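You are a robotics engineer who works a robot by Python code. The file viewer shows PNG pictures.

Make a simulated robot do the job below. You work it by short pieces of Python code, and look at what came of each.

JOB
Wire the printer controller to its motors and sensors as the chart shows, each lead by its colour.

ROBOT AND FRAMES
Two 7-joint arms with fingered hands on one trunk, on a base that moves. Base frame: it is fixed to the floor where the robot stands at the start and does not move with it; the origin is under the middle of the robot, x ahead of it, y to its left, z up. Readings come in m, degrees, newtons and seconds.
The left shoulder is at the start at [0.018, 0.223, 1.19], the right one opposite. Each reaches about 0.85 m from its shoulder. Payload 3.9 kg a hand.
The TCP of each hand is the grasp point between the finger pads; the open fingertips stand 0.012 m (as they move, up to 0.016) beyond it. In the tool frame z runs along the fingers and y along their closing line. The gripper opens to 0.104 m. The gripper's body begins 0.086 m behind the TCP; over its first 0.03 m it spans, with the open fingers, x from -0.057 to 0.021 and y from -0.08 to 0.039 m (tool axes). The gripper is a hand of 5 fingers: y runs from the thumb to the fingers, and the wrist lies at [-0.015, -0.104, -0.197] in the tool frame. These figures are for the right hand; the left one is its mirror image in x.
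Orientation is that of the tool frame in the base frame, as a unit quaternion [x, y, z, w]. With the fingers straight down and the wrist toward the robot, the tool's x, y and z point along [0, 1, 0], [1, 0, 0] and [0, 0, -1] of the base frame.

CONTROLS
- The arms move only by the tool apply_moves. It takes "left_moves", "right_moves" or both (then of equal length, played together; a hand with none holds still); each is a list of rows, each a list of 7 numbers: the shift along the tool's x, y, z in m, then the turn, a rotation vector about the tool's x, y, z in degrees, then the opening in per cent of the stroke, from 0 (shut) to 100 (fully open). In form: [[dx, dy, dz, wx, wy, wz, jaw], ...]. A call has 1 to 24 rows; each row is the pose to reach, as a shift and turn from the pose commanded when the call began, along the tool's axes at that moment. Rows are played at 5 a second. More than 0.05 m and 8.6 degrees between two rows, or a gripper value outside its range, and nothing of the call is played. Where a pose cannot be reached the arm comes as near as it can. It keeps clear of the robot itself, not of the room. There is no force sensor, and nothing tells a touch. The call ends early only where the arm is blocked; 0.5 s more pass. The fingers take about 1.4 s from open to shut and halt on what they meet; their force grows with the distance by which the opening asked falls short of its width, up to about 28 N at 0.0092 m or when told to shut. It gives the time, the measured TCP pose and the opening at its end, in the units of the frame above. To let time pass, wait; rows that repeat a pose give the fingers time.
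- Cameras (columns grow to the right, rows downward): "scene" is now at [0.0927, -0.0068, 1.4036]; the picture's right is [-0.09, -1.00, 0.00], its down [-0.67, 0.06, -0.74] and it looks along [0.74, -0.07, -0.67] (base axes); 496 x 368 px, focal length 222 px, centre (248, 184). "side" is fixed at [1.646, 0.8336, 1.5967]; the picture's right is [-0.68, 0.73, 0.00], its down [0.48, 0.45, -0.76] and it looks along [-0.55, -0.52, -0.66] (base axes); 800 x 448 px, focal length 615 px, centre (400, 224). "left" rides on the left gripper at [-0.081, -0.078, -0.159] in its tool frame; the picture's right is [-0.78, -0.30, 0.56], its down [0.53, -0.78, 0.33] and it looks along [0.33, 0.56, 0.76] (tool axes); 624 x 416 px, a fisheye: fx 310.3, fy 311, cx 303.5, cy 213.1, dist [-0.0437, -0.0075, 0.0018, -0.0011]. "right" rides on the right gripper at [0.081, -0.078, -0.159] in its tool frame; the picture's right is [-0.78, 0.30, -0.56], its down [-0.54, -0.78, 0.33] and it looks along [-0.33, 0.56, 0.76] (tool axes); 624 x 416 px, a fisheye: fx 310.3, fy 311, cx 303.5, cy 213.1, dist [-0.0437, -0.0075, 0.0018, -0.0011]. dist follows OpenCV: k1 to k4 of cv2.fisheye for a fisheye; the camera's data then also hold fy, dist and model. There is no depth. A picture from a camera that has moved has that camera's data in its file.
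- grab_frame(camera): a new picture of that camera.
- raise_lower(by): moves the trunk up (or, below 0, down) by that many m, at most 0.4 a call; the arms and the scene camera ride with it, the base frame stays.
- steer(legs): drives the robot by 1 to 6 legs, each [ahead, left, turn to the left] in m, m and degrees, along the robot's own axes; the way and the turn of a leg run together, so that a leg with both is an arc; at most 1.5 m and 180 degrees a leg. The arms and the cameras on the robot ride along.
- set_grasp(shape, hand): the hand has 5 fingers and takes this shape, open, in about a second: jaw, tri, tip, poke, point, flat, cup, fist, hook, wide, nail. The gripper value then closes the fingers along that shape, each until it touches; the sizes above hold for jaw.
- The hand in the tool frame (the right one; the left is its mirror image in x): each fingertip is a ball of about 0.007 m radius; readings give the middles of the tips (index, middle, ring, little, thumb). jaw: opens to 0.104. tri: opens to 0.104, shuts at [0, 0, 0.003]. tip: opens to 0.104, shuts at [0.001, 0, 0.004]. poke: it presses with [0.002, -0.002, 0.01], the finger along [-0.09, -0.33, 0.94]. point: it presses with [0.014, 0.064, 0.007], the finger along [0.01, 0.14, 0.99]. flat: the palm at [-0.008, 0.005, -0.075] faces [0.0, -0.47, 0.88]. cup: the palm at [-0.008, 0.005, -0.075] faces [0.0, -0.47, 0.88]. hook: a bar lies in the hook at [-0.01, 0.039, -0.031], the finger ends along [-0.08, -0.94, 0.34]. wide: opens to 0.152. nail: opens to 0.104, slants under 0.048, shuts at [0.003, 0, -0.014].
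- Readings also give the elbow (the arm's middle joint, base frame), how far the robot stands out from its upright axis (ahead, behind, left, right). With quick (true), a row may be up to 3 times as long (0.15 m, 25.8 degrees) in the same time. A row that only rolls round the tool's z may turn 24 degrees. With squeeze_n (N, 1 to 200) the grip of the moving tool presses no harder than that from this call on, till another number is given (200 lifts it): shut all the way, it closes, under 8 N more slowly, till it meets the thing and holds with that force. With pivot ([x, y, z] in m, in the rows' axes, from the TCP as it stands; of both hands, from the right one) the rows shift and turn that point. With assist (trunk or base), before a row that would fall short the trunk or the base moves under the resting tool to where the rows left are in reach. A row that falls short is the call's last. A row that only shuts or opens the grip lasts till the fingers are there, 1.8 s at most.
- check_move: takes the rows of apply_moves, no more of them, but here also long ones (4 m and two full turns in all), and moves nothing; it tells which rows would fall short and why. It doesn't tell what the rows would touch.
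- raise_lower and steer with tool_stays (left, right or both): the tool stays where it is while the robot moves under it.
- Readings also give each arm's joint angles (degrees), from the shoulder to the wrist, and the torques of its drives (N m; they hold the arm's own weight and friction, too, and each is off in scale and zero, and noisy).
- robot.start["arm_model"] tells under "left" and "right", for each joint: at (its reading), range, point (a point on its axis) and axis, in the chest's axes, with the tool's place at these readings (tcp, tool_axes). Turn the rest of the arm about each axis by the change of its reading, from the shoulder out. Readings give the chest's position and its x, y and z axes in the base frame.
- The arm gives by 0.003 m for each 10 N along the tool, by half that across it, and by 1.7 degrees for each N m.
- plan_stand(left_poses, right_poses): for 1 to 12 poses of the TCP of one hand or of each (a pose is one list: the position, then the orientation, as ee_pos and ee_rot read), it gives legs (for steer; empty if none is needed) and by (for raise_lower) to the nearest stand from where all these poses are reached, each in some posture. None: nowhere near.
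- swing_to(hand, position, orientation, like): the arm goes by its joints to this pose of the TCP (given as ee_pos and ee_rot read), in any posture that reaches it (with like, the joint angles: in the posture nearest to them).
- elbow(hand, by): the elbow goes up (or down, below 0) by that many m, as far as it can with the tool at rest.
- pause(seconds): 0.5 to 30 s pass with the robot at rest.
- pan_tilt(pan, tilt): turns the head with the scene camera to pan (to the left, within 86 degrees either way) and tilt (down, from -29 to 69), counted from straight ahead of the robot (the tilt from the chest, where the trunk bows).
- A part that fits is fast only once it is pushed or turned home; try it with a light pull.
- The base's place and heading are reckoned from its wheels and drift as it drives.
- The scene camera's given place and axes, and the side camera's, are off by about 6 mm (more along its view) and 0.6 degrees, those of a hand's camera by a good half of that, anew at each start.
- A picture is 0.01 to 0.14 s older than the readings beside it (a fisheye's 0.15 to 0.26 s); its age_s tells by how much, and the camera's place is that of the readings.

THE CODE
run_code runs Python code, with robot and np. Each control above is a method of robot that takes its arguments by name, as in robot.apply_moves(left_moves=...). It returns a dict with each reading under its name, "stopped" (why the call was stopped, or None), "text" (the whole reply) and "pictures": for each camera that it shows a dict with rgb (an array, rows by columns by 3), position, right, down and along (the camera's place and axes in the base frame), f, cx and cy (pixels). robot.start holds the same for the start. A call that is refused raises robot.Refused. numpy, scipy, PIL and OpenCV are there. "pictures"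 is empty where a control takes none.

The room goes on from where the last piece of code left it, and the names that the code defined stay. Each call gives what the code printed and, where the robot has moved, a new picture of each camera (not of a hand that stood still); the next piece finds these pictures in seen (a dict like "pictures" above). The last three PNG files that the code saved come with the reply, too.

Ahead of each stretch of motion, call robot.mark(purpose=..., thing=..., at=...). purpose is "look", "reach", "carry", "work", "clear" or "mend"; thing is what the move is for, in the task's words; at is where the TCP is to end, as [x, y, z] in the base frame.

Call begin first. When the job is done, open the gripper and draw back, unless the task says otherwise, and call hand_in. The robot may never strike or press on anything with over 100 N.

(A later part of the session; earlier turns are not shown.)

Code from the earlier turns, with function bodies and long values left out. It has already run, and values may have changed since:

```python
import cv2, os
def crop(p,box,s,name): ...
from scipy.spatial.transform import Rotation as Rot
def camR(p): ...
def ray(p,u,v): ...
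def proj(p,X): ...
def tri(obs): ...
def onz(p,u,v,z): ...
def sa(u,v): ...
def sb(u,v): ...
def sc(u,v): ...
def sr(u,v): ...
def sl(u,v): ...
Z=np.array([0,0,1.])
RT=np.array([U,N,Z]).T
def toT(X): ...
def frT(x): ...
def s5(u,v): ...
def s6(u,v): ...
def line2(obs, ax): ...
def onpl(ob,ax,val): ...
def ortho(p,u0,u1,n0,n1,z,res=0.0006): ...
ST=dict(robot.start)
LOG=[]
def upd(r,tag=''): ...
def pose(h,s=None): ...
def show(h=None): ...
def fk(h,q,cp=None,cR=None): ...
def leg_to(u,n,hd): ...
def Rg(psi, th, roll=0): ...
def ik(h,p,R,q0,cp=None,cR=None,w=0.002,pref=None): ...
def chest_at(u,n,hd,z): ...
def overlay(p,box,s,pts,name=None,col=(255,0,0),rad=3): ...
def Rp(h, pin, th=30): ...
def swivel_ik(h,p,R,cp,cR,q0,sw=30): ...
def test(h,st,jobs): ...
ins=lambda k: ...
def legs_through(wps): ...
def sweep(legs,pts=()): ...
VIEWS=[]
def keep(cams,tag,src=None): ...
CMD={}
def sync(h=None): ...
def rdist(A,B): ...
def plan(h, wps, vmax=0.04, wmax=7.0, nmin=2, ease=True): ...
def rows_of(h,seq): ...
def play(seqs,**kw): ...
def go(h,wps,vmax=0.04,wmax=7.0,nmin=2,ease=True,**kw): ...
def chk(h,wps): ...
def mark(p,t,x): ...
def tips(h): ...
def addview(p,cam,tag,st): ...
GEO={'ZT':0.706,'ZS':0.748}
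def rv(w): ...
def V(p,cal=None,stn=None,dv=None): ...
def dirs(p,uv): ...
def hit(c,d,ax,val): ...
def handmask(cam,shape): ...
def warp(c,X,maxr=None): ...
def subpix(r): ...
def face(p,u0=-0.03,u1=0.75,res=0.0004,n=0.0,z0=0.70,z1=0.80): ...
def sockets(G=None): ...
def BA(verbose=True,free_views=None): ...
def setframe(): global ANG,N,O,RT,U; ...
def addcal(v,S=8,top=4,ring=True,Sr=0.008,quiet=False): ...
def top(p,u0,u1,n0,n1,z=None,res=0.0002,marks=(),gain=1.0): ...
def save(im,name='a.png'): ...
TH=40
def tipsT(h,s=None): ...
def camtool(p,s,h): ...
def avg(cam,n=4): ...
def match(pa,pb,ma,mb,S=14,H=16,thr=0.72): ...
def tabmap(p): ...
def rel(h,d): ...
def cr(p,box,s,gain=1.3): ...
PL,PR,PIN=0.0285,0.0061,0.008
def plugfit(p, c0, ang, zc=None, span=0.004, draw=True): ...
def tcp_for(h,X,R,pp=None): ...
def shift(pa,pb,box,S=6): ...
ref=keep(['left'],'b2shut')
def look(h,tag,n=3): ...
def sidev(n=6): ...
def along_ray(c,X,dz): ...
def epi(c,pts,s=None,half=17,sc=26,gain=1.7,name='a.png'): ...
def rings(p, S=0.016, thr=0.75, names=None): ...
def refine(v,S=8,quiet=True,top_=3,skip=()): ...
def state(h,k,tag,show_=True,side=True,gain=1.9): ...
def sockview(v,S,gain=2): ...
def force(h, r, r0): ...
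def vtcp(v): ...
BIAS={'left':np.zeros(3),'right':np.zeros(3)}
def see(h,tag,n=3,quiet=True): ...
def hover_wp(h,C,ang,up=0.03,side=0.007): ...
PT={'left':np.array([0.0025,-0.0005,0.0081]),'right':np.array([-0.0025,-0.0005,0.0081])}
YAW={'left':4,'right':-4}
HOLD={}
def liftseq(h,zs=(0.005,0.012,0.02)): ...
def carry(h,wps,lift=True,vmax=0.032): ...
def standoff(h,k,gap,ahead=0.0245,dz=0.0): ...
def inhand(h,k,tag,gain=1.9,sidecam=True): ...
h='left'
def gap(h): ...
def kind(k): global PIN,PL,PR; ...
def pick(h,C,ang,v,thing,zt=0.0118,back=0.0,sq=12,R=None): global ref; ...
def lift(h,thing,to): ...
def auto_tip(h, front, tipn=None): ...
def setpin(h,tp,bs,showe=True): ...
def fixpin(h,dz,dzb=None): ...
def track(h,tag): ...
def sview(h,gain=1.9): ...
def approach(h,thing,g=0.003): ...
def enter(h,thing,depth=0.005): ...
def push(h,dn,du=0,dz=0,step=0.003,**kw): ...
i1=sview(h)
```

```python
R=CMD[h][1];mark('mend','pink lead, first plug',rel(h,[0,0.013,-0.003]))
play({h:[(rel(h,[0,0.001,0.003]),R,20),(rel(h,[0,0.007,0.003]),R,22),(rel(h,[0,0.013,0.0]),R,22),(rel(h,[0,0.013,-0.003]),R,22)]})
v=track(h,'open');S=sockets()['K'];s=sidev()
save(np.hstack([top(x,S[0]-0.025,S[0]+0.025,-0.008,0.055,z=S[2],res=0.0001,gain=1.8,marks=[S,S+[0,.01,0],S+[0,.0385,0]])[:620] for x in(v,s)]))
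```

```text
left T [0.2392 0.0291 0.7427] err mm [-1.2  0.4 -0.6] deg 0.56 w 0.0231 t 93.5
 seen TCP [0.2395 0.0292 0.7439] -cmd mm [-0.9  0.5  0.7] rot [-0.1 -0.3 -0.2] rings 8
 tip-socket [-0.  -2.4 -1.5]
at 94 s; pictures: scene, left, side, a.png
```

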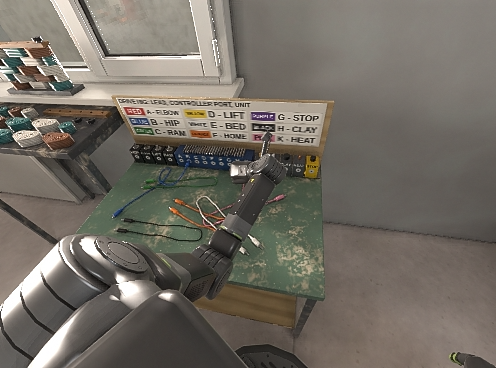

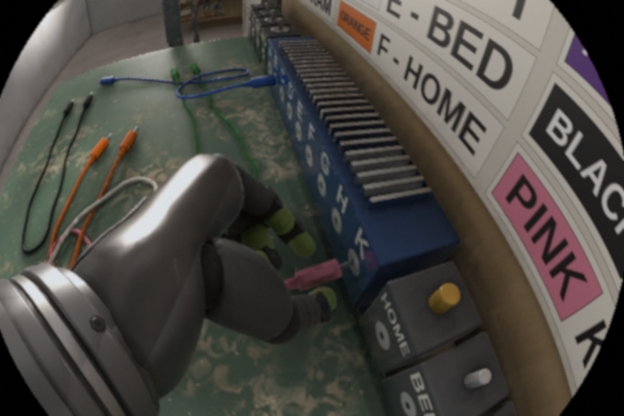

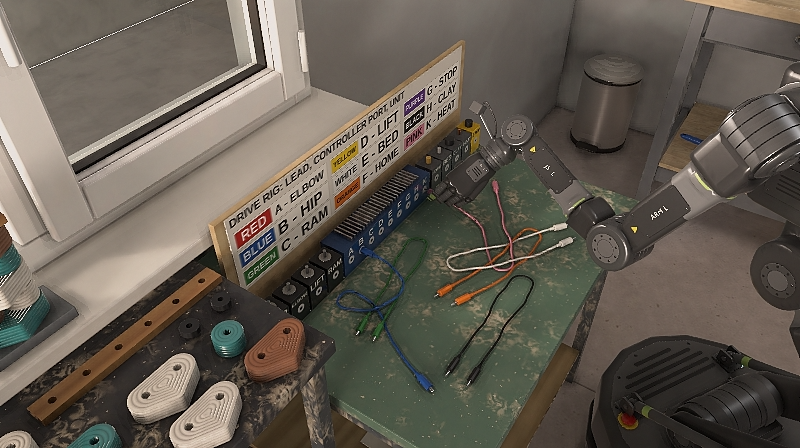

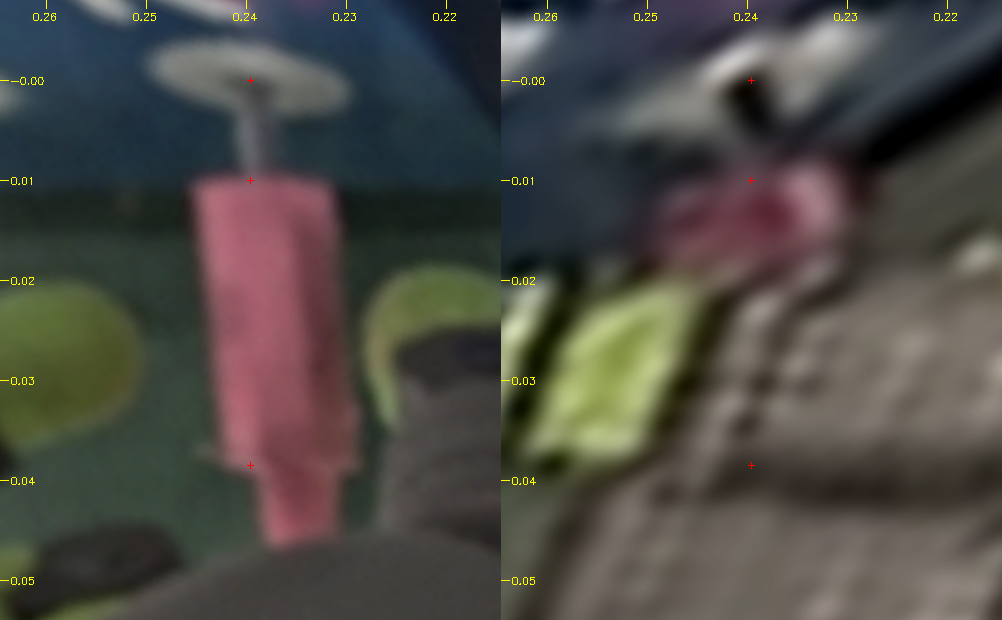

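```python
def regrip(h,thing,du=0.0,droop=0.0025,n=None,sq=20):
    H=HOLD[h];S=sockets()[H['k']];R=CMD[h][1];p,_=vtcp(H['v']);sg=1 if h=='left' else -1
    d=np.array([S[0]+du+sg*0.0008,p[1] if n is None else n,S[2]+0.0022-droop])-p;mark('reach',thing,rel(h,d))
    r=play({h:[(rel(h,d*[1,1,.1]),R,17),(rel(h,d),R,17),(rel(h,d),R,0),(rel(h,d),R,0)]},squeeze_n=sq);print(' force',force(h,r,H['r0']),'gap',gap(h))
    mark('work',thing,rel(h,[0,-0.012,droop]))
regrip(h,'pink lead, first plug into port K',du=-0.0012,n=0.0295)
play({h:[(rel(h,[0.001,-0.001,0.0025]),R,0)]});push(h,0.008);i1=sview(h);save(i1)
```

```text
left T [0.2399 0.0292 0.7373] err mm [-0.3  0.2 -0.6] deg 0.56 w 0.0137 t 95.3
 force [-0.5  0.3 -0.2] gap 0.0213
 left T [0.2393 0.0284 0.7392] err mm [-1.8  0.4 -1.2] deg 0.32 w 0.0131 t 95.9
 left T [0.2407 0.0226 0.7412] err mm [-0.5  2.6  0.8] deg 0.43 w 0.0116 t 96.9
 force [ 0.7 -3.2 -0.6] gap 0.0178 [-0.0006, 0.0089, 0.0017] [0.001, -0.0088, 0.0014]
 seen TCP [0.2395 0.022  0.7408] -cmd mm [-1.7  2.   0.4] rot [ 0.  -0.3 -0.2] rings 8
 tip-socket [-0.1 -9.6 -4.7]
at 97 s; pictures: scene, left, side, a.png
```

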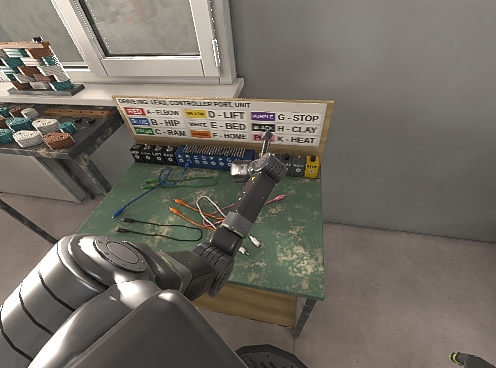

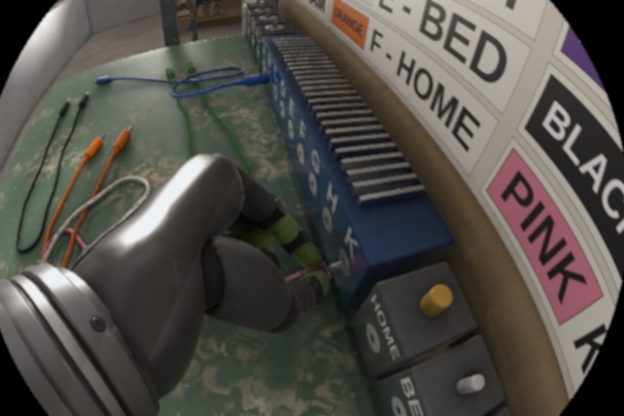

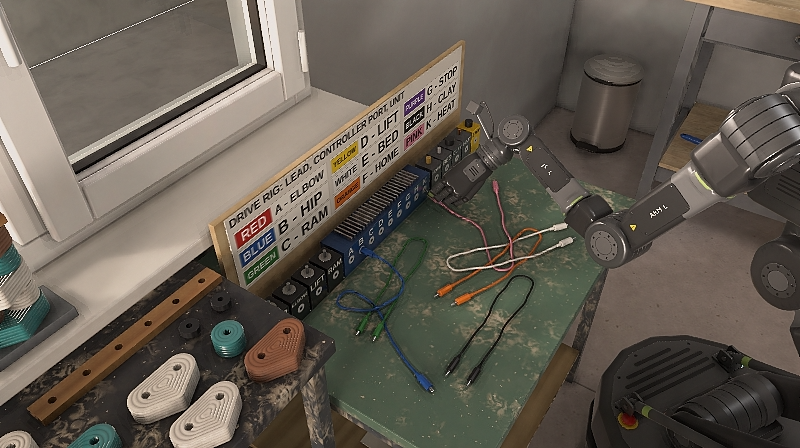

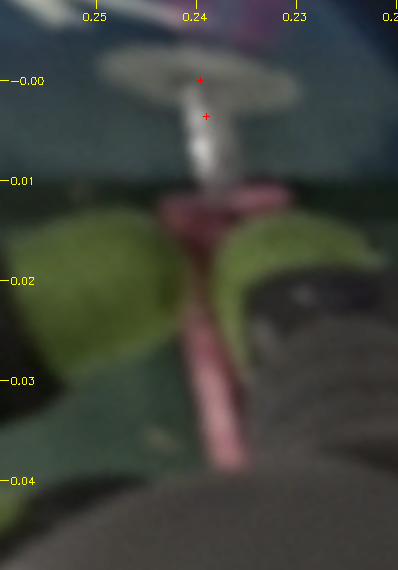

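```python
mark('mend','pink lead, first plug',rel(h,[0,0.022,0.012]))
play({h:[(rel(h,[0,0.0,0.001]),R,20),(rel(h,[0,0.006,0.005]),R,23),(rel(h,[0,0.016,0.009]),R,23),(rel(h,[0,0.022,0.012]),R,23)]})
v=track(h,'open');s=sidev()
save(np.hstack([top(x,S[0]-0.025,S[0]+0.025,-0.008,0.055,z=S[2],res=0.0001,gain=1.8,marks=[S,S+[0,.01,0],S+[0,.0385,0]])[:620] for x in(v,s)]));print(V(v)['position'])
```

```text
left T [0.2398 0.0417 0.7516] err mm [-1.4 -0.3 -0.8] deg 0.42 w 0.0244 t 98.3
 seen TCP [0.2394 0.0417 0.7523] -cmd mm [-1.7 -0.3 -0.1] rot [-0.  -0.2 -0.3] rings 10
 tip-socket [-0.1 10.2  6.9]
[0.1617 0.0806 0.9195]
at 98 s; pictures: scene, left, side, a.png
```

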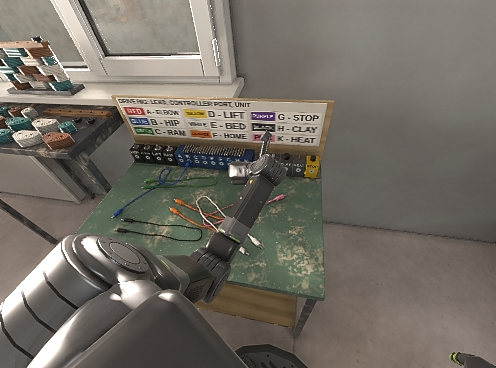

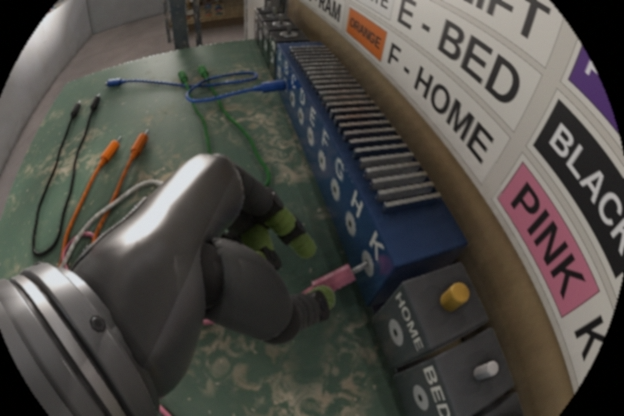

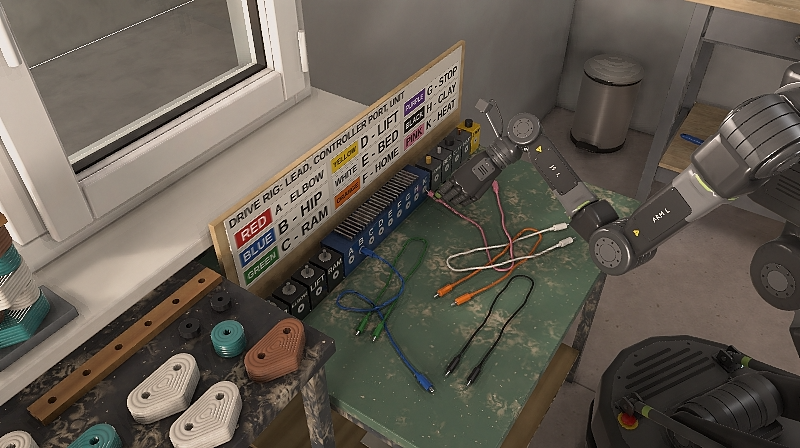

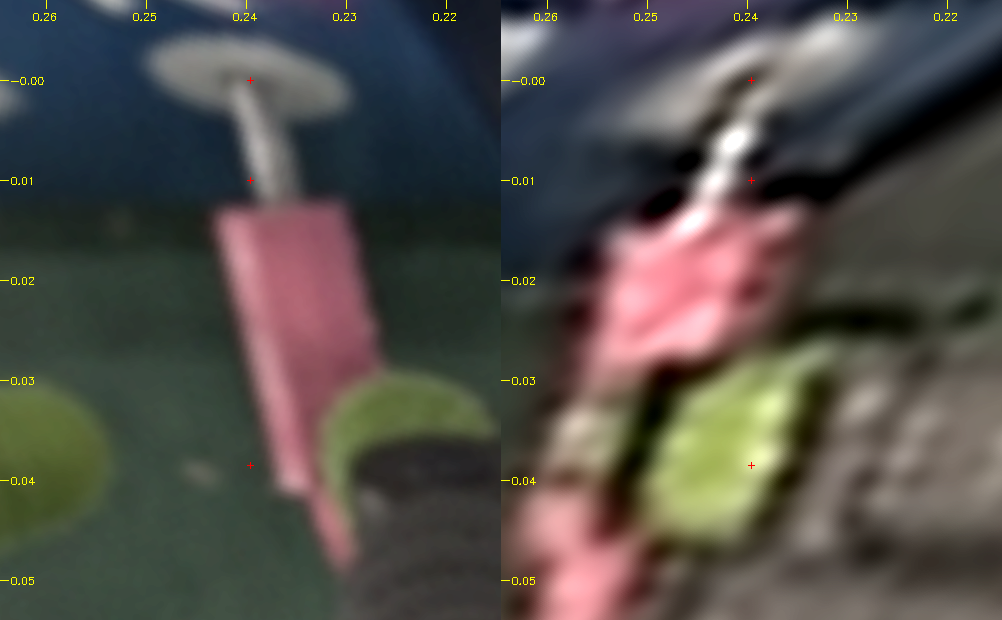

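```python
def tri2(pa,Xa,pb,Xb):
    A=np.zeros((3,3));b=np.zeros(3)
    for p,X in((pa,Xa),(pb,Xb)):
        o=V(p)['position'];d=np.array(X)-o;d/=np.linalg.norm(d);M=np.eye(3)-np.outer(d,d);A+=M;b+=M@o
    return np.linalg.solve(A,b)
print(tri2(v,[0.2364,0.0128,S[2]],s,[0.2450,0.0150,S[2]])-S,tri2(v,[0.2272,0.049,S[2]],s,[0.258,0.057,S[2]])-S)
def plugpts(F,ax,n=10):
    # outline points of a plug with front centre F and pin direction ax
    e1=np.cross(ax,Z);e1/=np.linalg.norm(e1);e2=np.cross(e1,ax);t=np.linspace(0,2*np.pi,n,endpoint=False);ring=np.cos(t)[:,None]*e1+np.sin(t)[:,None]*e2
    return np.vstack([F+ring*PR,F-ax*PL+ring*PR,[F+ax*PIN,F,F-ax*(PL+0.011)]])
def drawplug(p,F,ax,half,sc,gain=1.7):
    c=V(p);q=proj(c,F-ax*PL*0.4).round().astype(int);box=(q[0]-half,q[1]-half,q[0]+half,q[1]+half);im=cr(p,box,sc,gain)
    for X in plugpts(F,ax,16):
        q=(proj(c,X)+.5-box[:2])*sc;cv2.circle(im,(int(q[0]),int(q[1])),2,(255,255,0),-1)
    return im
def axis(yaw,droop):
    y,d=np.radians([yaw,droop]);return np.array([np.sin(y)*np.cos(d),-np.cos(y)*np.cos(d),np.sin(d)])
ax=axis(3,23);F=S+[-0.0008,0.0108,-0.0052]
save(np.hstack([drawplug(v,F,ax,42,7),drawplug(s,F,ax,14,21)]));print(ST['left_fingertips'])
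```

```text
[-0.001   0.011  -0.0057] [-0.0046  0.0448 -0.0212]
[[0.0003, 0.0175, 0.0036], [0.0076, -0.0036, -0.0482], [0.0248, -0.0073, -0.0561], [0.0361, -0.0078, -0.0624], [0.001, -0.0187, 0.002]]
at 98 s; pictures: a.png
```

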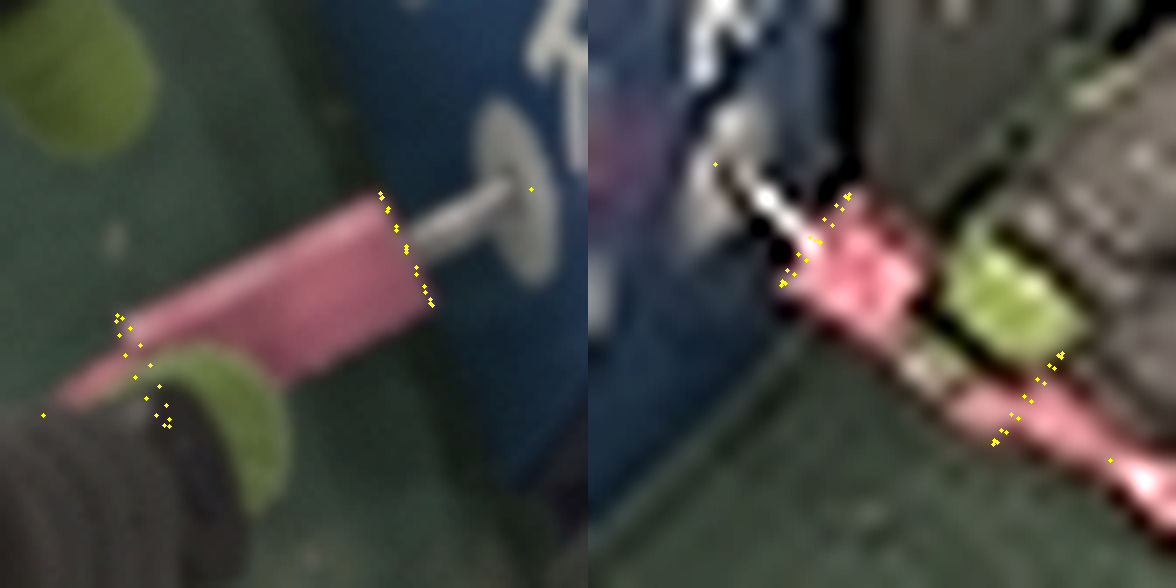

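```python
EQ={'left':np.array([-0.001,-0.0012,0.004]),'right':np.array([0.001,-0.0012,0.004])}
def rot_to(ax):
    a0=np.array([0,-1.,0]);w=np.cross(a0,ax);return rv(w/(np.linalg.norm(w)+1e-12)*np.arccos(np.clip(a0@ax,-1,1)))
def regrip(h,F,ax,thing,th_end=36,back=0.016,adv=0.002,sq=15,Rend=None):
    H=HOLD[h];S=sockets()[H['k']];b=H['v']['bias'].copy();Re=RT.T@(Rp(h,-90+YAW[h],th_end) if Rend is None else Rend);Q=rot_to(ax);Rs=Q@Re
    p=F-ax*back-Rs@EQ[h];mark('reach',thing,frT(p-b))
    go(h,[(frT(p-b),RT@Rs,23)],vmax=0.012,wmax=6);r=play({h:[(*CMD[h],0)]},squeeze_n=sq);H['r0']=r;print(' gap',gap(h),r[h+'_fingertips'][0],r[h+'_fingertips'][4])
    H['g']=look(h,'regrip',1);tip=F+ax*PIN;tip1=np.array([S[0],tip[1]-adv,S[2]]);w=Rot.from_matrix(Q.T).as_rotvec();n=max(2,int(np.ceil(np.degrees(np.linalg.norm(w))/6)));seq=[]
    for i in range(1,n+1):
        t=i/n;Qi=rv(w*t);seq.append((frT(tip+(tip1-tip)*t*t+Qi@(p-tip)-b),RT@Qi@Rs,0))
    mark('work',thing,seq[-1][0]);r=play({h:seq});print(' force',force(h,r,H['r0']),'gap',gap(h));H['v']=see(h,'level');H['n0']=F[1]
    return H['v']
def pv(h,gain=1.9):
    H=HOLD[h];S=sockets()[H['k']]
    return top(H['v'],S[0]-0.02,S[0]+0.02,-0.008,0.05,z=S[2],res=0.0001,gain=gain,marks=[S,S+[0,0.01,0],S+[0,0.0285,0]])[:570,:398]
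v=regrip(h,F,axis(3.5,23),'pink lead, first plug into port K',th_end=31)
save(np.hstack([cr(HOLD[h]['g'],(270,220,384,334),5,1.7),pv(h)]))
```

```text
left T [0.2407 0.0288 0.7302] err mm [ 0.1 -0.9  1.3] deg 0.19 w 0.0252 t 99.6
 left T [0.2442 0.0315 0.7274] err mm [ 3.6  1.9 -1.5] deg 0.59 w 0.0091 t 101.2
 gap 0.0218 [-0.0082, 0.009, 0.0048] [-0.0016, -0.0116, 0.0023]
 left T [0.2411 0.0295 0.7411] err mm [-1.4  0.4 -0.7] deg 0.29 w 0.0076 t 103.2
 force [ 4.7  2.2 -3.6] gap 0.0214
 seen TCP [0.241  0.0295 0.741 ] -cmd mm [-1.4  0.4 -0.8] rot [ 0.3 -0.1  0. ] rings 6
at 103 s; pictures: scene, left, side, a.png
```

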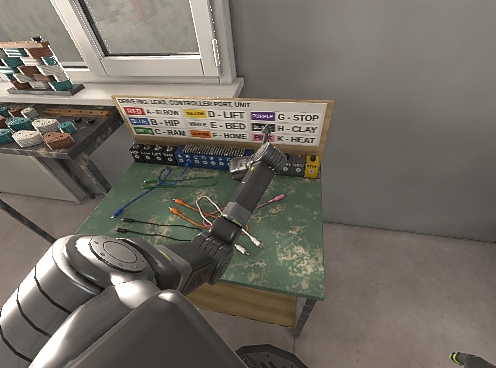

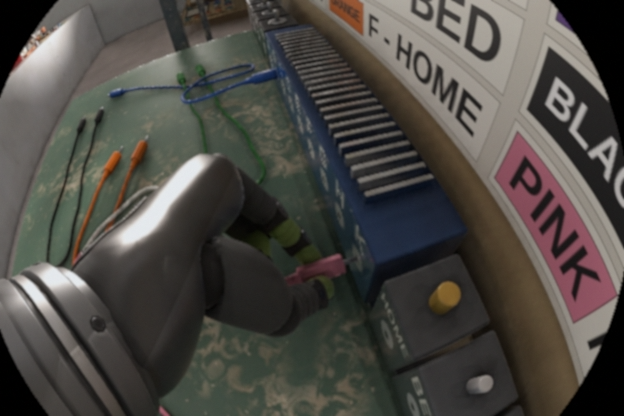

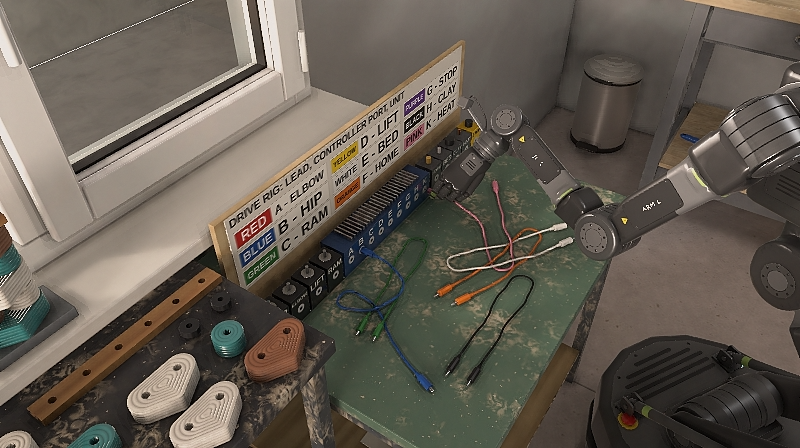

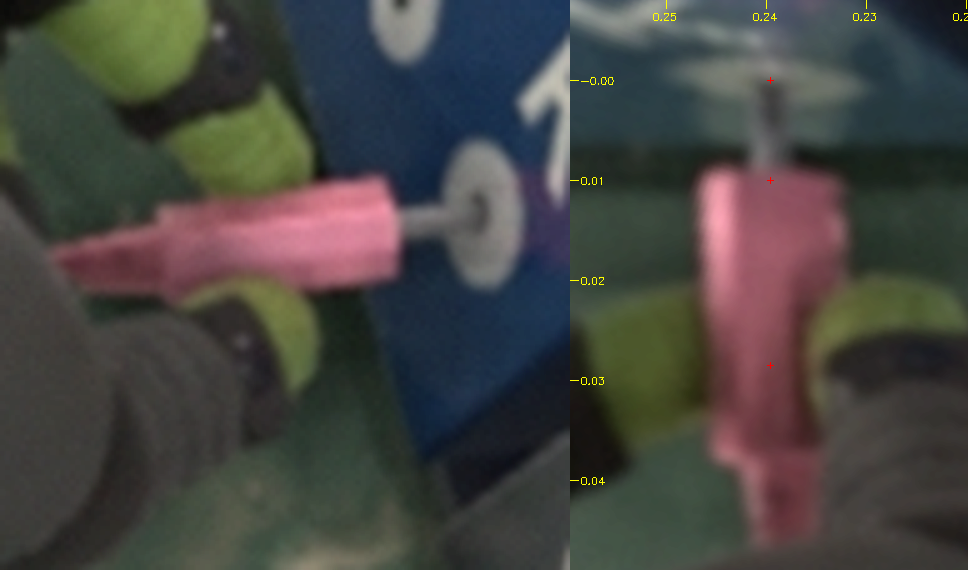

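```python
def push(h,dn,du=0,dz=0,step=0.003,**kw):
    H=HOLD[h];R=CMD[h][1];n=max(1,int(np.ceil(abs(dn)/step)));d=np.array([du,-dn,dz])
    r=play({h:[(rel(h,d*(i+1)/n),R,0) for i in range(n)]},**kw);H['F']=force(h,r,H['r0']);print(' force',H['F'],'gap',gap(h),r[h+'_fingertips'][0],r[h+'_fingertips'][4]);H['v']=see(h,'push',2);return pv(h)
HOLD[h]['r0']=LOG[-1][1];print(ST['left_fingertips'][0],ST['left_fingertips'][4])
i1=push(h,0.007,squeeze_n=22);ims=[i1]
if gap(h)>0.0195 and HOLD[h]['F'][1]>-12: ims.append(push(h,0.005))
save(np.hstack(ims))
```

```text
[-0.0008, 0.0084, 0.0039] [-0.001, -0.013, 0.0034]
 left T [0.2424 0.0243 0.7419] err mm [-0.1  2.2  0.1] deg 0.29 w 0.0063 t 104.2
 force [ 0.  -5.9  0.2] gap 0.0207 [-0.0008, 0.0084, 0.0039] [-0.0003, -0.0122, 0.0019]
 seen TCP [0.2419 0.0254 0.7408] -cmd mm [-0.5  3.3 -1. ] rot [ 0.2 -0.1 -0. ] rings 3
 left T [0.2418 0.0227 0.7423] err mm [-0.7  5.6  0.5] deg 0.42 w 0.0063 t 104.9
 force [ -0.9 -10.9  -0.2] gap 0.0202 [-0.0008, 0.0084, 0.0039] [0.0003, -0.0117, 0.0022]
 seen TCP [0.2422 0.0232 0.7417] -cmd mm [-0.3  6.  -0.1] rot [ 0.3 -0.1  0. ] rings 2
at 105 s; pictures: scene, left, side, a.png
```

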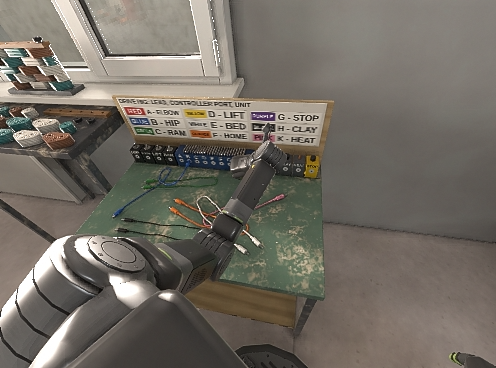

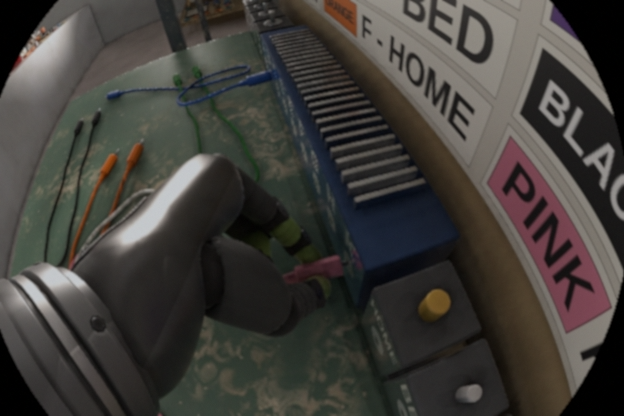

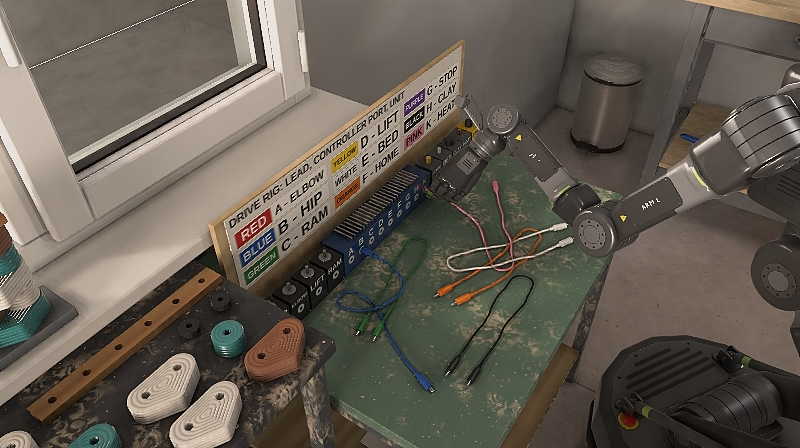

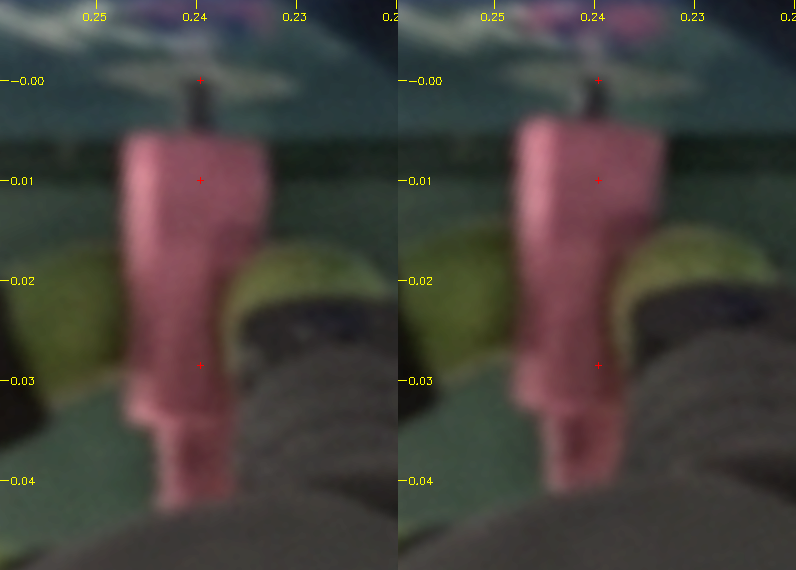

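```python
ims=[push(h,0.006,du=-0.0012,dz=-0.0005)]
if gap(h)>0.019 and HOLD[h]['F'][1]>-18: ims.append(push(h,0.004))
save(np.hstack(ims))
```

```text
left T [0.2418 0.0174 0.7424] err mm [0.5 6.3 1.1] deg 0.6 w 0.0062 t 105.5
 force [ -1.7 -14.9  -0.2] gap 0.0214 [-0.0007, 0.0096, 0.004] [0.0003, -0.0117, 0.0022]
 seen TCP [0.2416 0.019  0.7413] -cmd mm [ 0.3  7.9 -0. ] rot [ 0.3 -0.1  0.1] rings 0
 left T [0.2401 0.015  0.7423] err mm [-1.2  7.9  1. ] deg 0.67 w 0.0066 t 106.3
 force [ -1.3 -18.3  -1.8] gap 0.0215 [-0.0007, 0.0096, 0.004] [0.004, -0.0113, 0.0018]
 seen TCP [0.2408 0.0154 0.7425] -cmd mm [-0.5  8.3  1.2] rot [ 0.5 -0.   0.3] rings 0
at 106 s; pictures: scene, left, side, a.png
```

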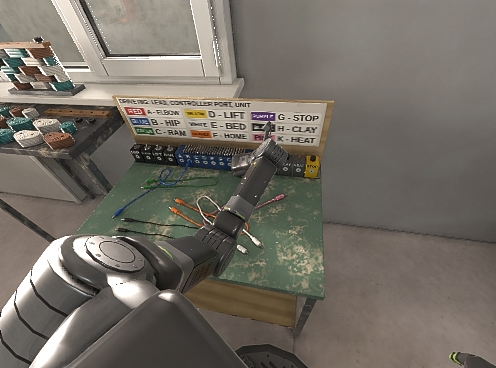

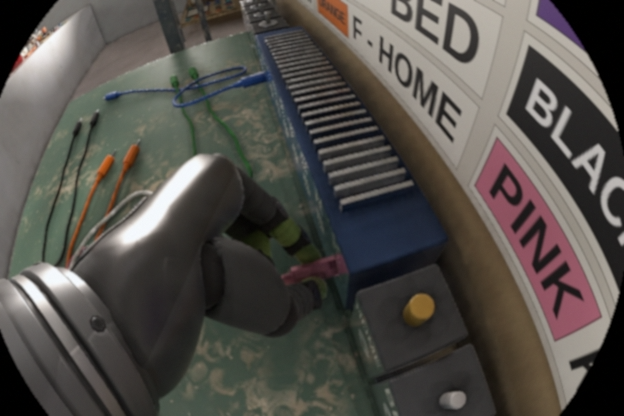

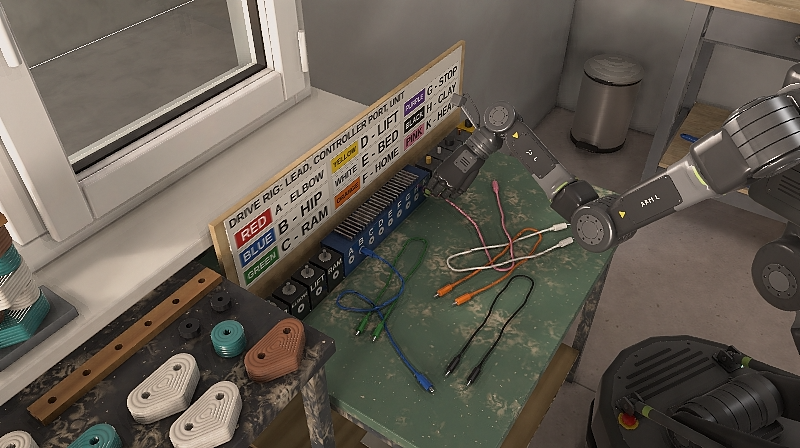

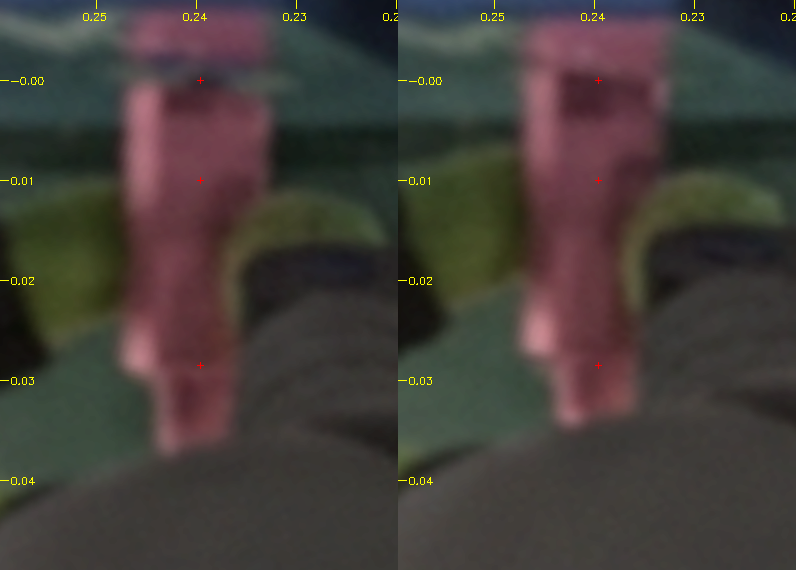

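```python
def pull(h,thing):
    H=HOLD[h];R=CMD[h][1];x=-H['F'][1]/1650+0.0035;lat=-H['F']/1650*[0.6,0,0.6];mark('work','light pull on '+thing,rel(h,[0,x,0]))
    r=play({h:[(rel(h,(lat+[0,x,0])*t),R,0) for t in(.45,.8,1)]});print(' pull force',force(h,r,H['r0']),'gap',gap(h));H['v']=see(h,'pull',2);return pv(h)
def release(h,thing,jaw=22):
    R=CMD[h][1];mark('clear',thing,rel(h,[0,0.015,0.025]))
    play({h:[(rel(h,[0,-0.0025,0]),R,0),(rel(h,[0,-0.0025,0]),R,jaw)]});return (rel(h,[0,0.012,0.024]),R,jaw+2)
i1=pull(h,'the pink plug in port K')
s=sidev();f=plugfit(s,(0.096,0.107),-143,span=0.006)
w0=release(h,'pink lead, first plug')
w=[w0,(tcp_for(h,[0.16,0.10,0.77],Rp(h,240,TH)),Rp(h,240,TH),26),hover_wp(h,f[0],f[1]+2)]
mark('reach','pink lead, second plug',w[-1][0]);go(h,w);a=see(h,'hover');f=plugfit(a,f[0][:2],f[1]);save(np.hstack([i1[:466],f[2]]))
```

```text
left T [0.2412 0.0173 0.7415] err mm [-0.6 -4.4 -0.4] deg 0.23 w 0.0068 t 107.1
 pull force [-1.9 10.4  0.5] gap 0.0203
 seen TCP [0.241  0.0173 0.7422] -cmd mm [-0.7 -4.4  0.2] rot [-0.1 -0.  -0. ] rings 0
 plug [0.0972 0.1079 0.7048] pin -145.8 score 0.61
 left T [0.2411 0.0193 0.743 ] err mm [-0.6  0.1  1.1] deg 0.37 w 0.027 t 108.7
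 left T [0.0978 0.1143 0.7369] err mm [ 0.3 -0.2 -0.3] deg 0.33 w 0.0276 t 111.4
 seen TCP [0.0979 0.1148 0.7381] -cmd mm [0.4 0.4 1. ] rot [-0.  -0.   0.5] rings 15
 plug [0.1006 0.1095 0.7048] pin -145.9 score 0.52
at 111 s; pictures: scene, left, side, a.png
```

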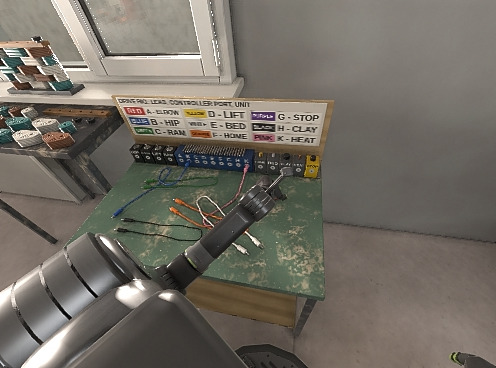

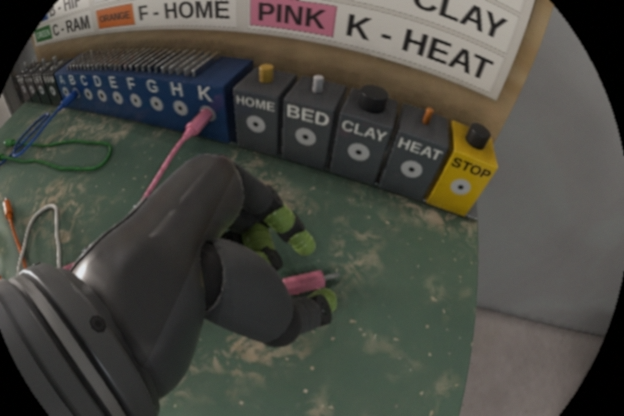

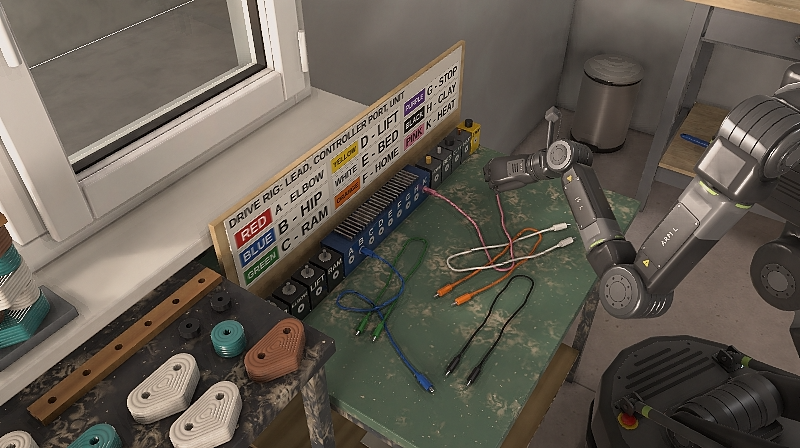

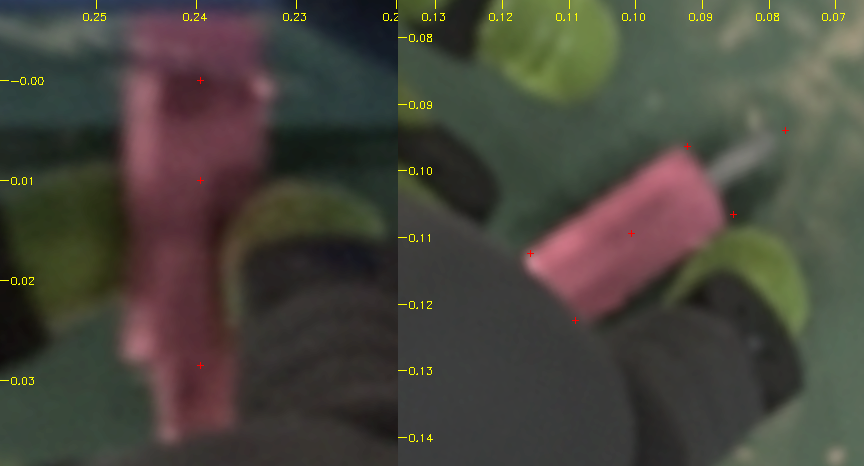

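```python
def pull(h,thing):
    H=HOLD[h];R=CMD[h][1];x=-H['F'][1]/1900+0.002;lat=-H['F']/1650*[0.6,0,0.6];mark('work','light pull on '+thing,rel(h,[0,x,0]))
    r=play({h:[(rel(h,(lat+[0,x,0])*t),R,0) for t in(.45,.8,1)]});print(' pull force',force(h,r,H['r0']),'gap',gap(h));H['v']=see(h,'pull',2);return pv(h)
def release(h,thing,jaw=22):
    R=CMD[h][1];mark('clear',thing,rel(h,[0,0.015,0.025]))
    play({h:[(rel(h,[0,-0.0015,0]),R,jaw)]});return (rel(h,[0,0.012,0.024]),R,jaw+2)
def fetch(h,f,a,k,name,via=(),vmax=0.025,**kw):
    pick(h,f[0],f[1],a,name,**kw);HOLD[h]['hp']-=0.0008;so=standoff(h,k,0.011,ahead=0.0145+PIN)
    l=lift(h,name+' to '+k,so[0])
    if gap(h)<0.018: print('LOST');return None
    carry(h,list(via)+[so],lift=False,vmax=vmax);print('gap',gap(h));return inhand(h,k,k+'stand')
v=fetch(h,f,a,'HEAT','pink lead, second plug')
```

```text
left T [0.1035 0.1112 0.7113] err mm [-0.4  0.4  1.4] deg 0.17 w 0.0142 t 113.7
 force [ 0.2 -0.8 -2.1] [-0.0004, 0.0107, 0.0028] [-0.0016, -0.0117, 0.0023] gap 0.0224
 seen TCP [0.1031 0.1115 0.7117] -cmd mm [-0.8  0.8  1.9] rot [-0.   0.1  0.1] rings 13
 left T [0.1024 0.1113 0.7379] err mm [-1.5  0.5  0. ] deg 0.19 w 0.0103 t 115.0
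 gap 0.0237
 left T [0.0468 0.0435 0.7468] err mm [-0.9  0.5 -0.2] deg 0.36 w 0.009 t 117.5
gap 0.0169
 seen TCP [0.0465 0.044  0.7467] -cmd mm [-1.2  1.  -0.4] rot [ 0.1 -0.2 -0.2] rings 8
 socket [0.047  0.     0.7388] assumed plug z 0.7393 w 0.009 [-0.0017, 0.0079, 0.0036] [-0.0008, -0.0089, 0.0022]
at 118 s; pictures: scene, left, side, a.png
```

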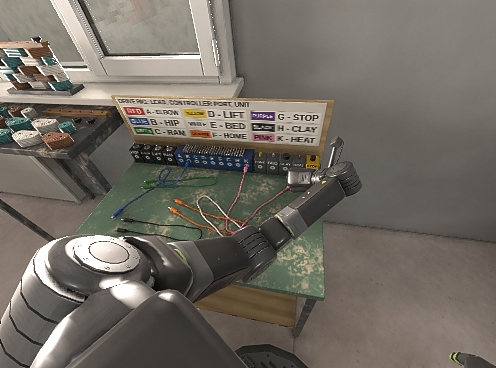

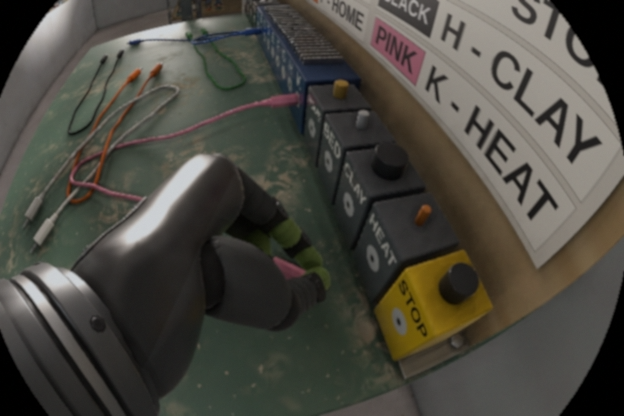

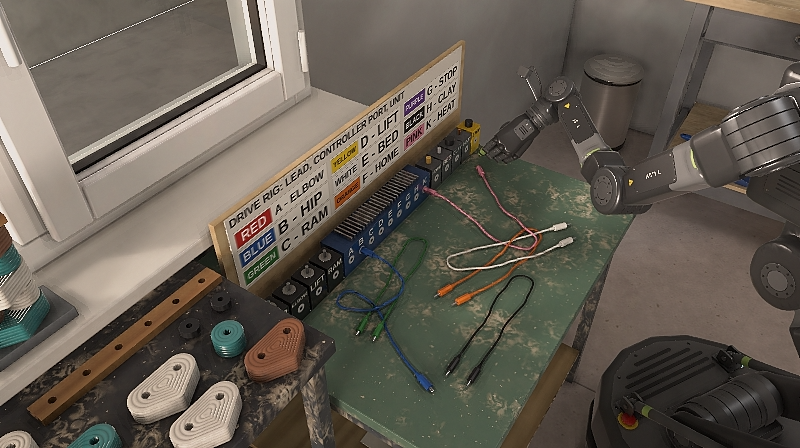

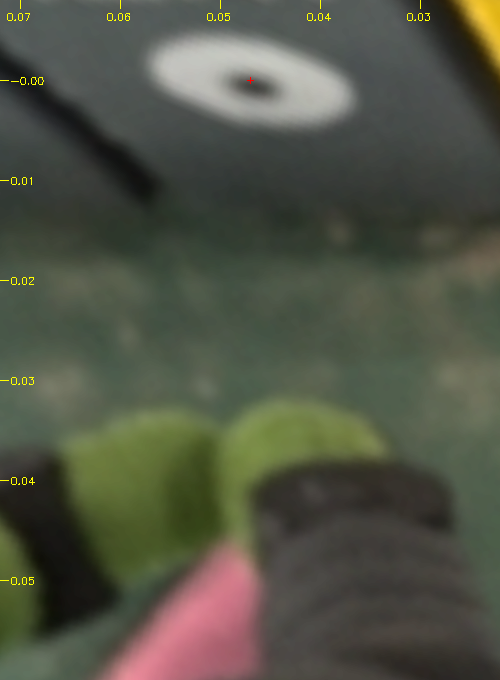

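```python
sel=[x for x in VIEWS if x['tag'] in('b2shut','b2lift','shut','lift','regrip','Bregrip','level','Kstand')]
ims=[]
for x in sel:
    im=cr(x,(283,235,353,305),4,1.6);t=np.array(x['st']['left_fingertips'])
    cv2.putText(im,'%d %s w%.1f'%(x['id'],x['tag'],x['st']['left_gripper_width']*1000),(3,14),0,0.5,(255,255,0),1);ims.append(im)
while len(ims)%5: ims.append(ims[0]*0)
save(np.vstack([np.hstack(ims[i:i+5]) for i in range(0,len(ims),5)]))
s=sidev();save(top(s,0.0,0.5,0.0,0.36,res=0.0006,gain=1.3),'b.png')
```

```text
at 118 s; pictures: a.png, b.png
```

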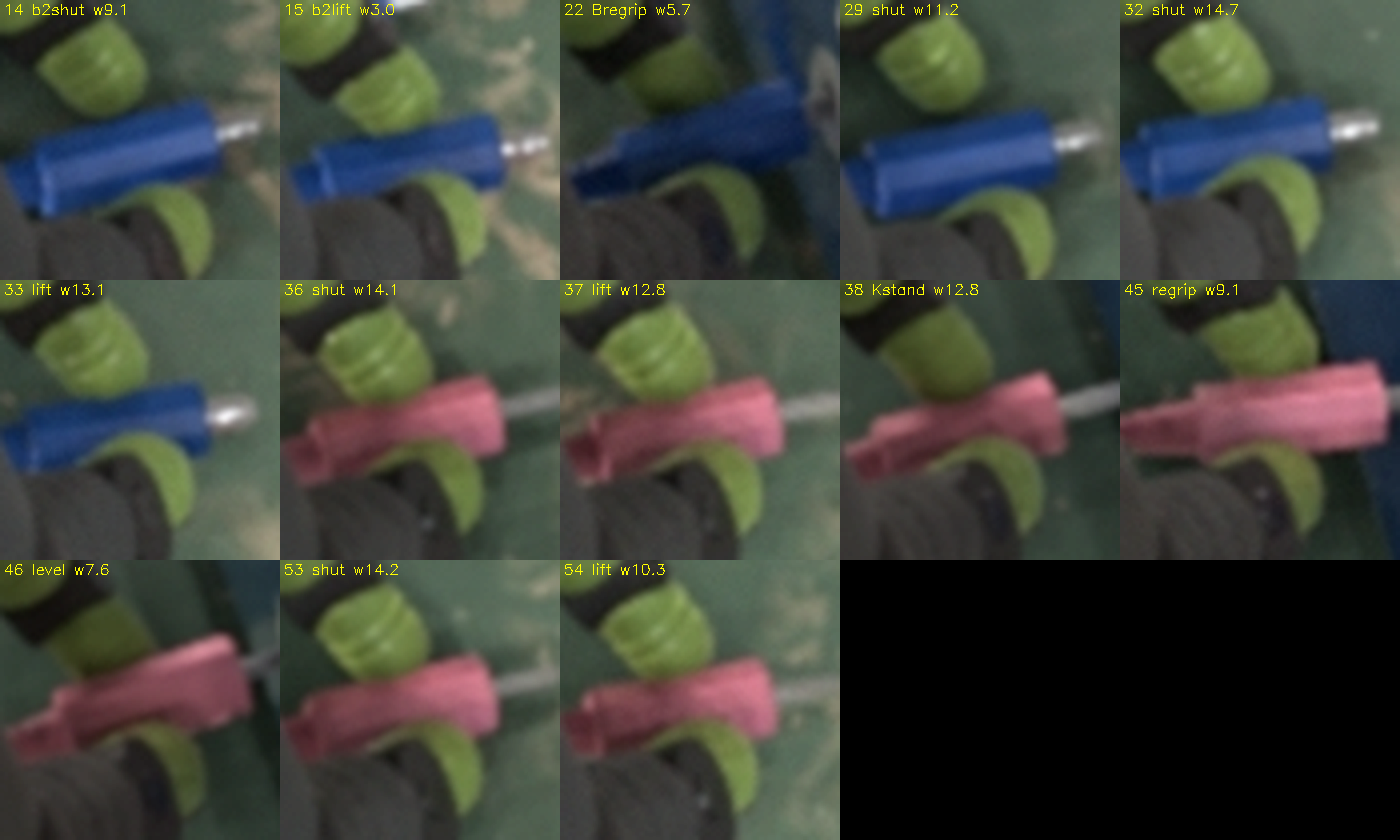

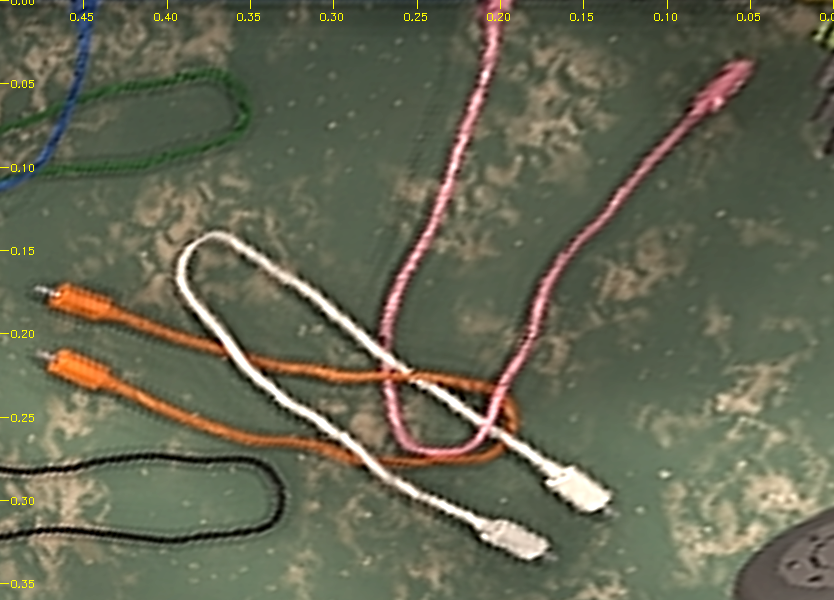

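```python
f=plugfit(s,(0.068,0.053),-135,span=0.006);d_=np.array([np.cos(np.radians(f[1])),np.sin(np.radians(f[1])),0])
w=[hover_wp(h,f[0]-d_*0.003,f[1]+4)];mark('mend','pink lead, second plug',w[-1][0]);go(h,w,vmax=0.02,nmin=5);a=see(h,'hover');f=plugfit(a,(f[0]-d_*0.003)[:2],f[1])
YAW['left']=4
def pick(h,C,ang,v,thing,zt=0.0133,back=0.0,sq=5,R=None):
    global ref
    R=Rp(h,ang+YAW[h],TH) if R is None else R;d=np.array([np.cos(np.radians(ang)),np.sin(np.radians(ang)),0])
    b=0.6*v['bias']+0.4*BIAS[h];BIAS[h]=b
    p=frT(np.array(C)-d*back-b)-R@PT[h];p[2]=GEO['ZT']+zt-b[2]
    mark('reach',thing,p)
    r0=LOG[-1][1];r=play({h:plan(h,[(p+[0,0,0.012],R,24),(p,R,24)],vmax=0.012)});print(' force',force(h,r,r0))
    r=play({h:[(p,R,0)]},squeeze_n=sq);print(' force',force(h,r,r0),r[h+'_fingertips'][0],r[h+'_fingertips'][4],'gap',gap(h))
    ref=see(h,'shut',2);HOLD[h]=dict(ref=ref,hp=V(ref)['position'][2]-C[2]+0.001,R=R,ang=ang);return ref
pick(h,f[0],f[1],a,'pink lead, second plug');save(np.hstack([f[2],cr(ref,(260,215,376,332),4,1.6)[:466]]))
```

```text
plug [0.0626 0.0475 0.7048] pin -131.3 score 0.6
 left T [0.0607 0.0563 0.737 ] err mm [-1.3  0.8  0.2] deg 0.29 w 0.0282 t 120.1
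 seen TCP [0.0605 0.0559 0.7377] -cmd mm [-1.5  0.4  0.9] rot [ 0.2 -0.2  0.2] rings 11
 plug [0.0664 0.0503 0.7048] pin -134.2 score 0.49
 left T [0.0699 0.0528 0.7121] err mm [-0.1  0.8  0.8] deg 0.25 w 0.023 t 121.6
 force [ 0.4  2.3 -0.2]
 left T [0.0694 0.053  0.7136] err mm [-0.6  1.   2.3] deg 0.27 w 0.0067 t 122.4
 force [ 1.6  1.7 -0.9] [-0.001, 0.0114, 0.0051] [-0.001, -0.0126, 0.004] gap 0.024
 seen TCP [0.0686 0.0528 0.7124] -cmd mm [-1.4  0.7  1.1] rot [0.1 0.  0.1] rings 14
at 122 s; pictures: scene, left, side, a.png
```

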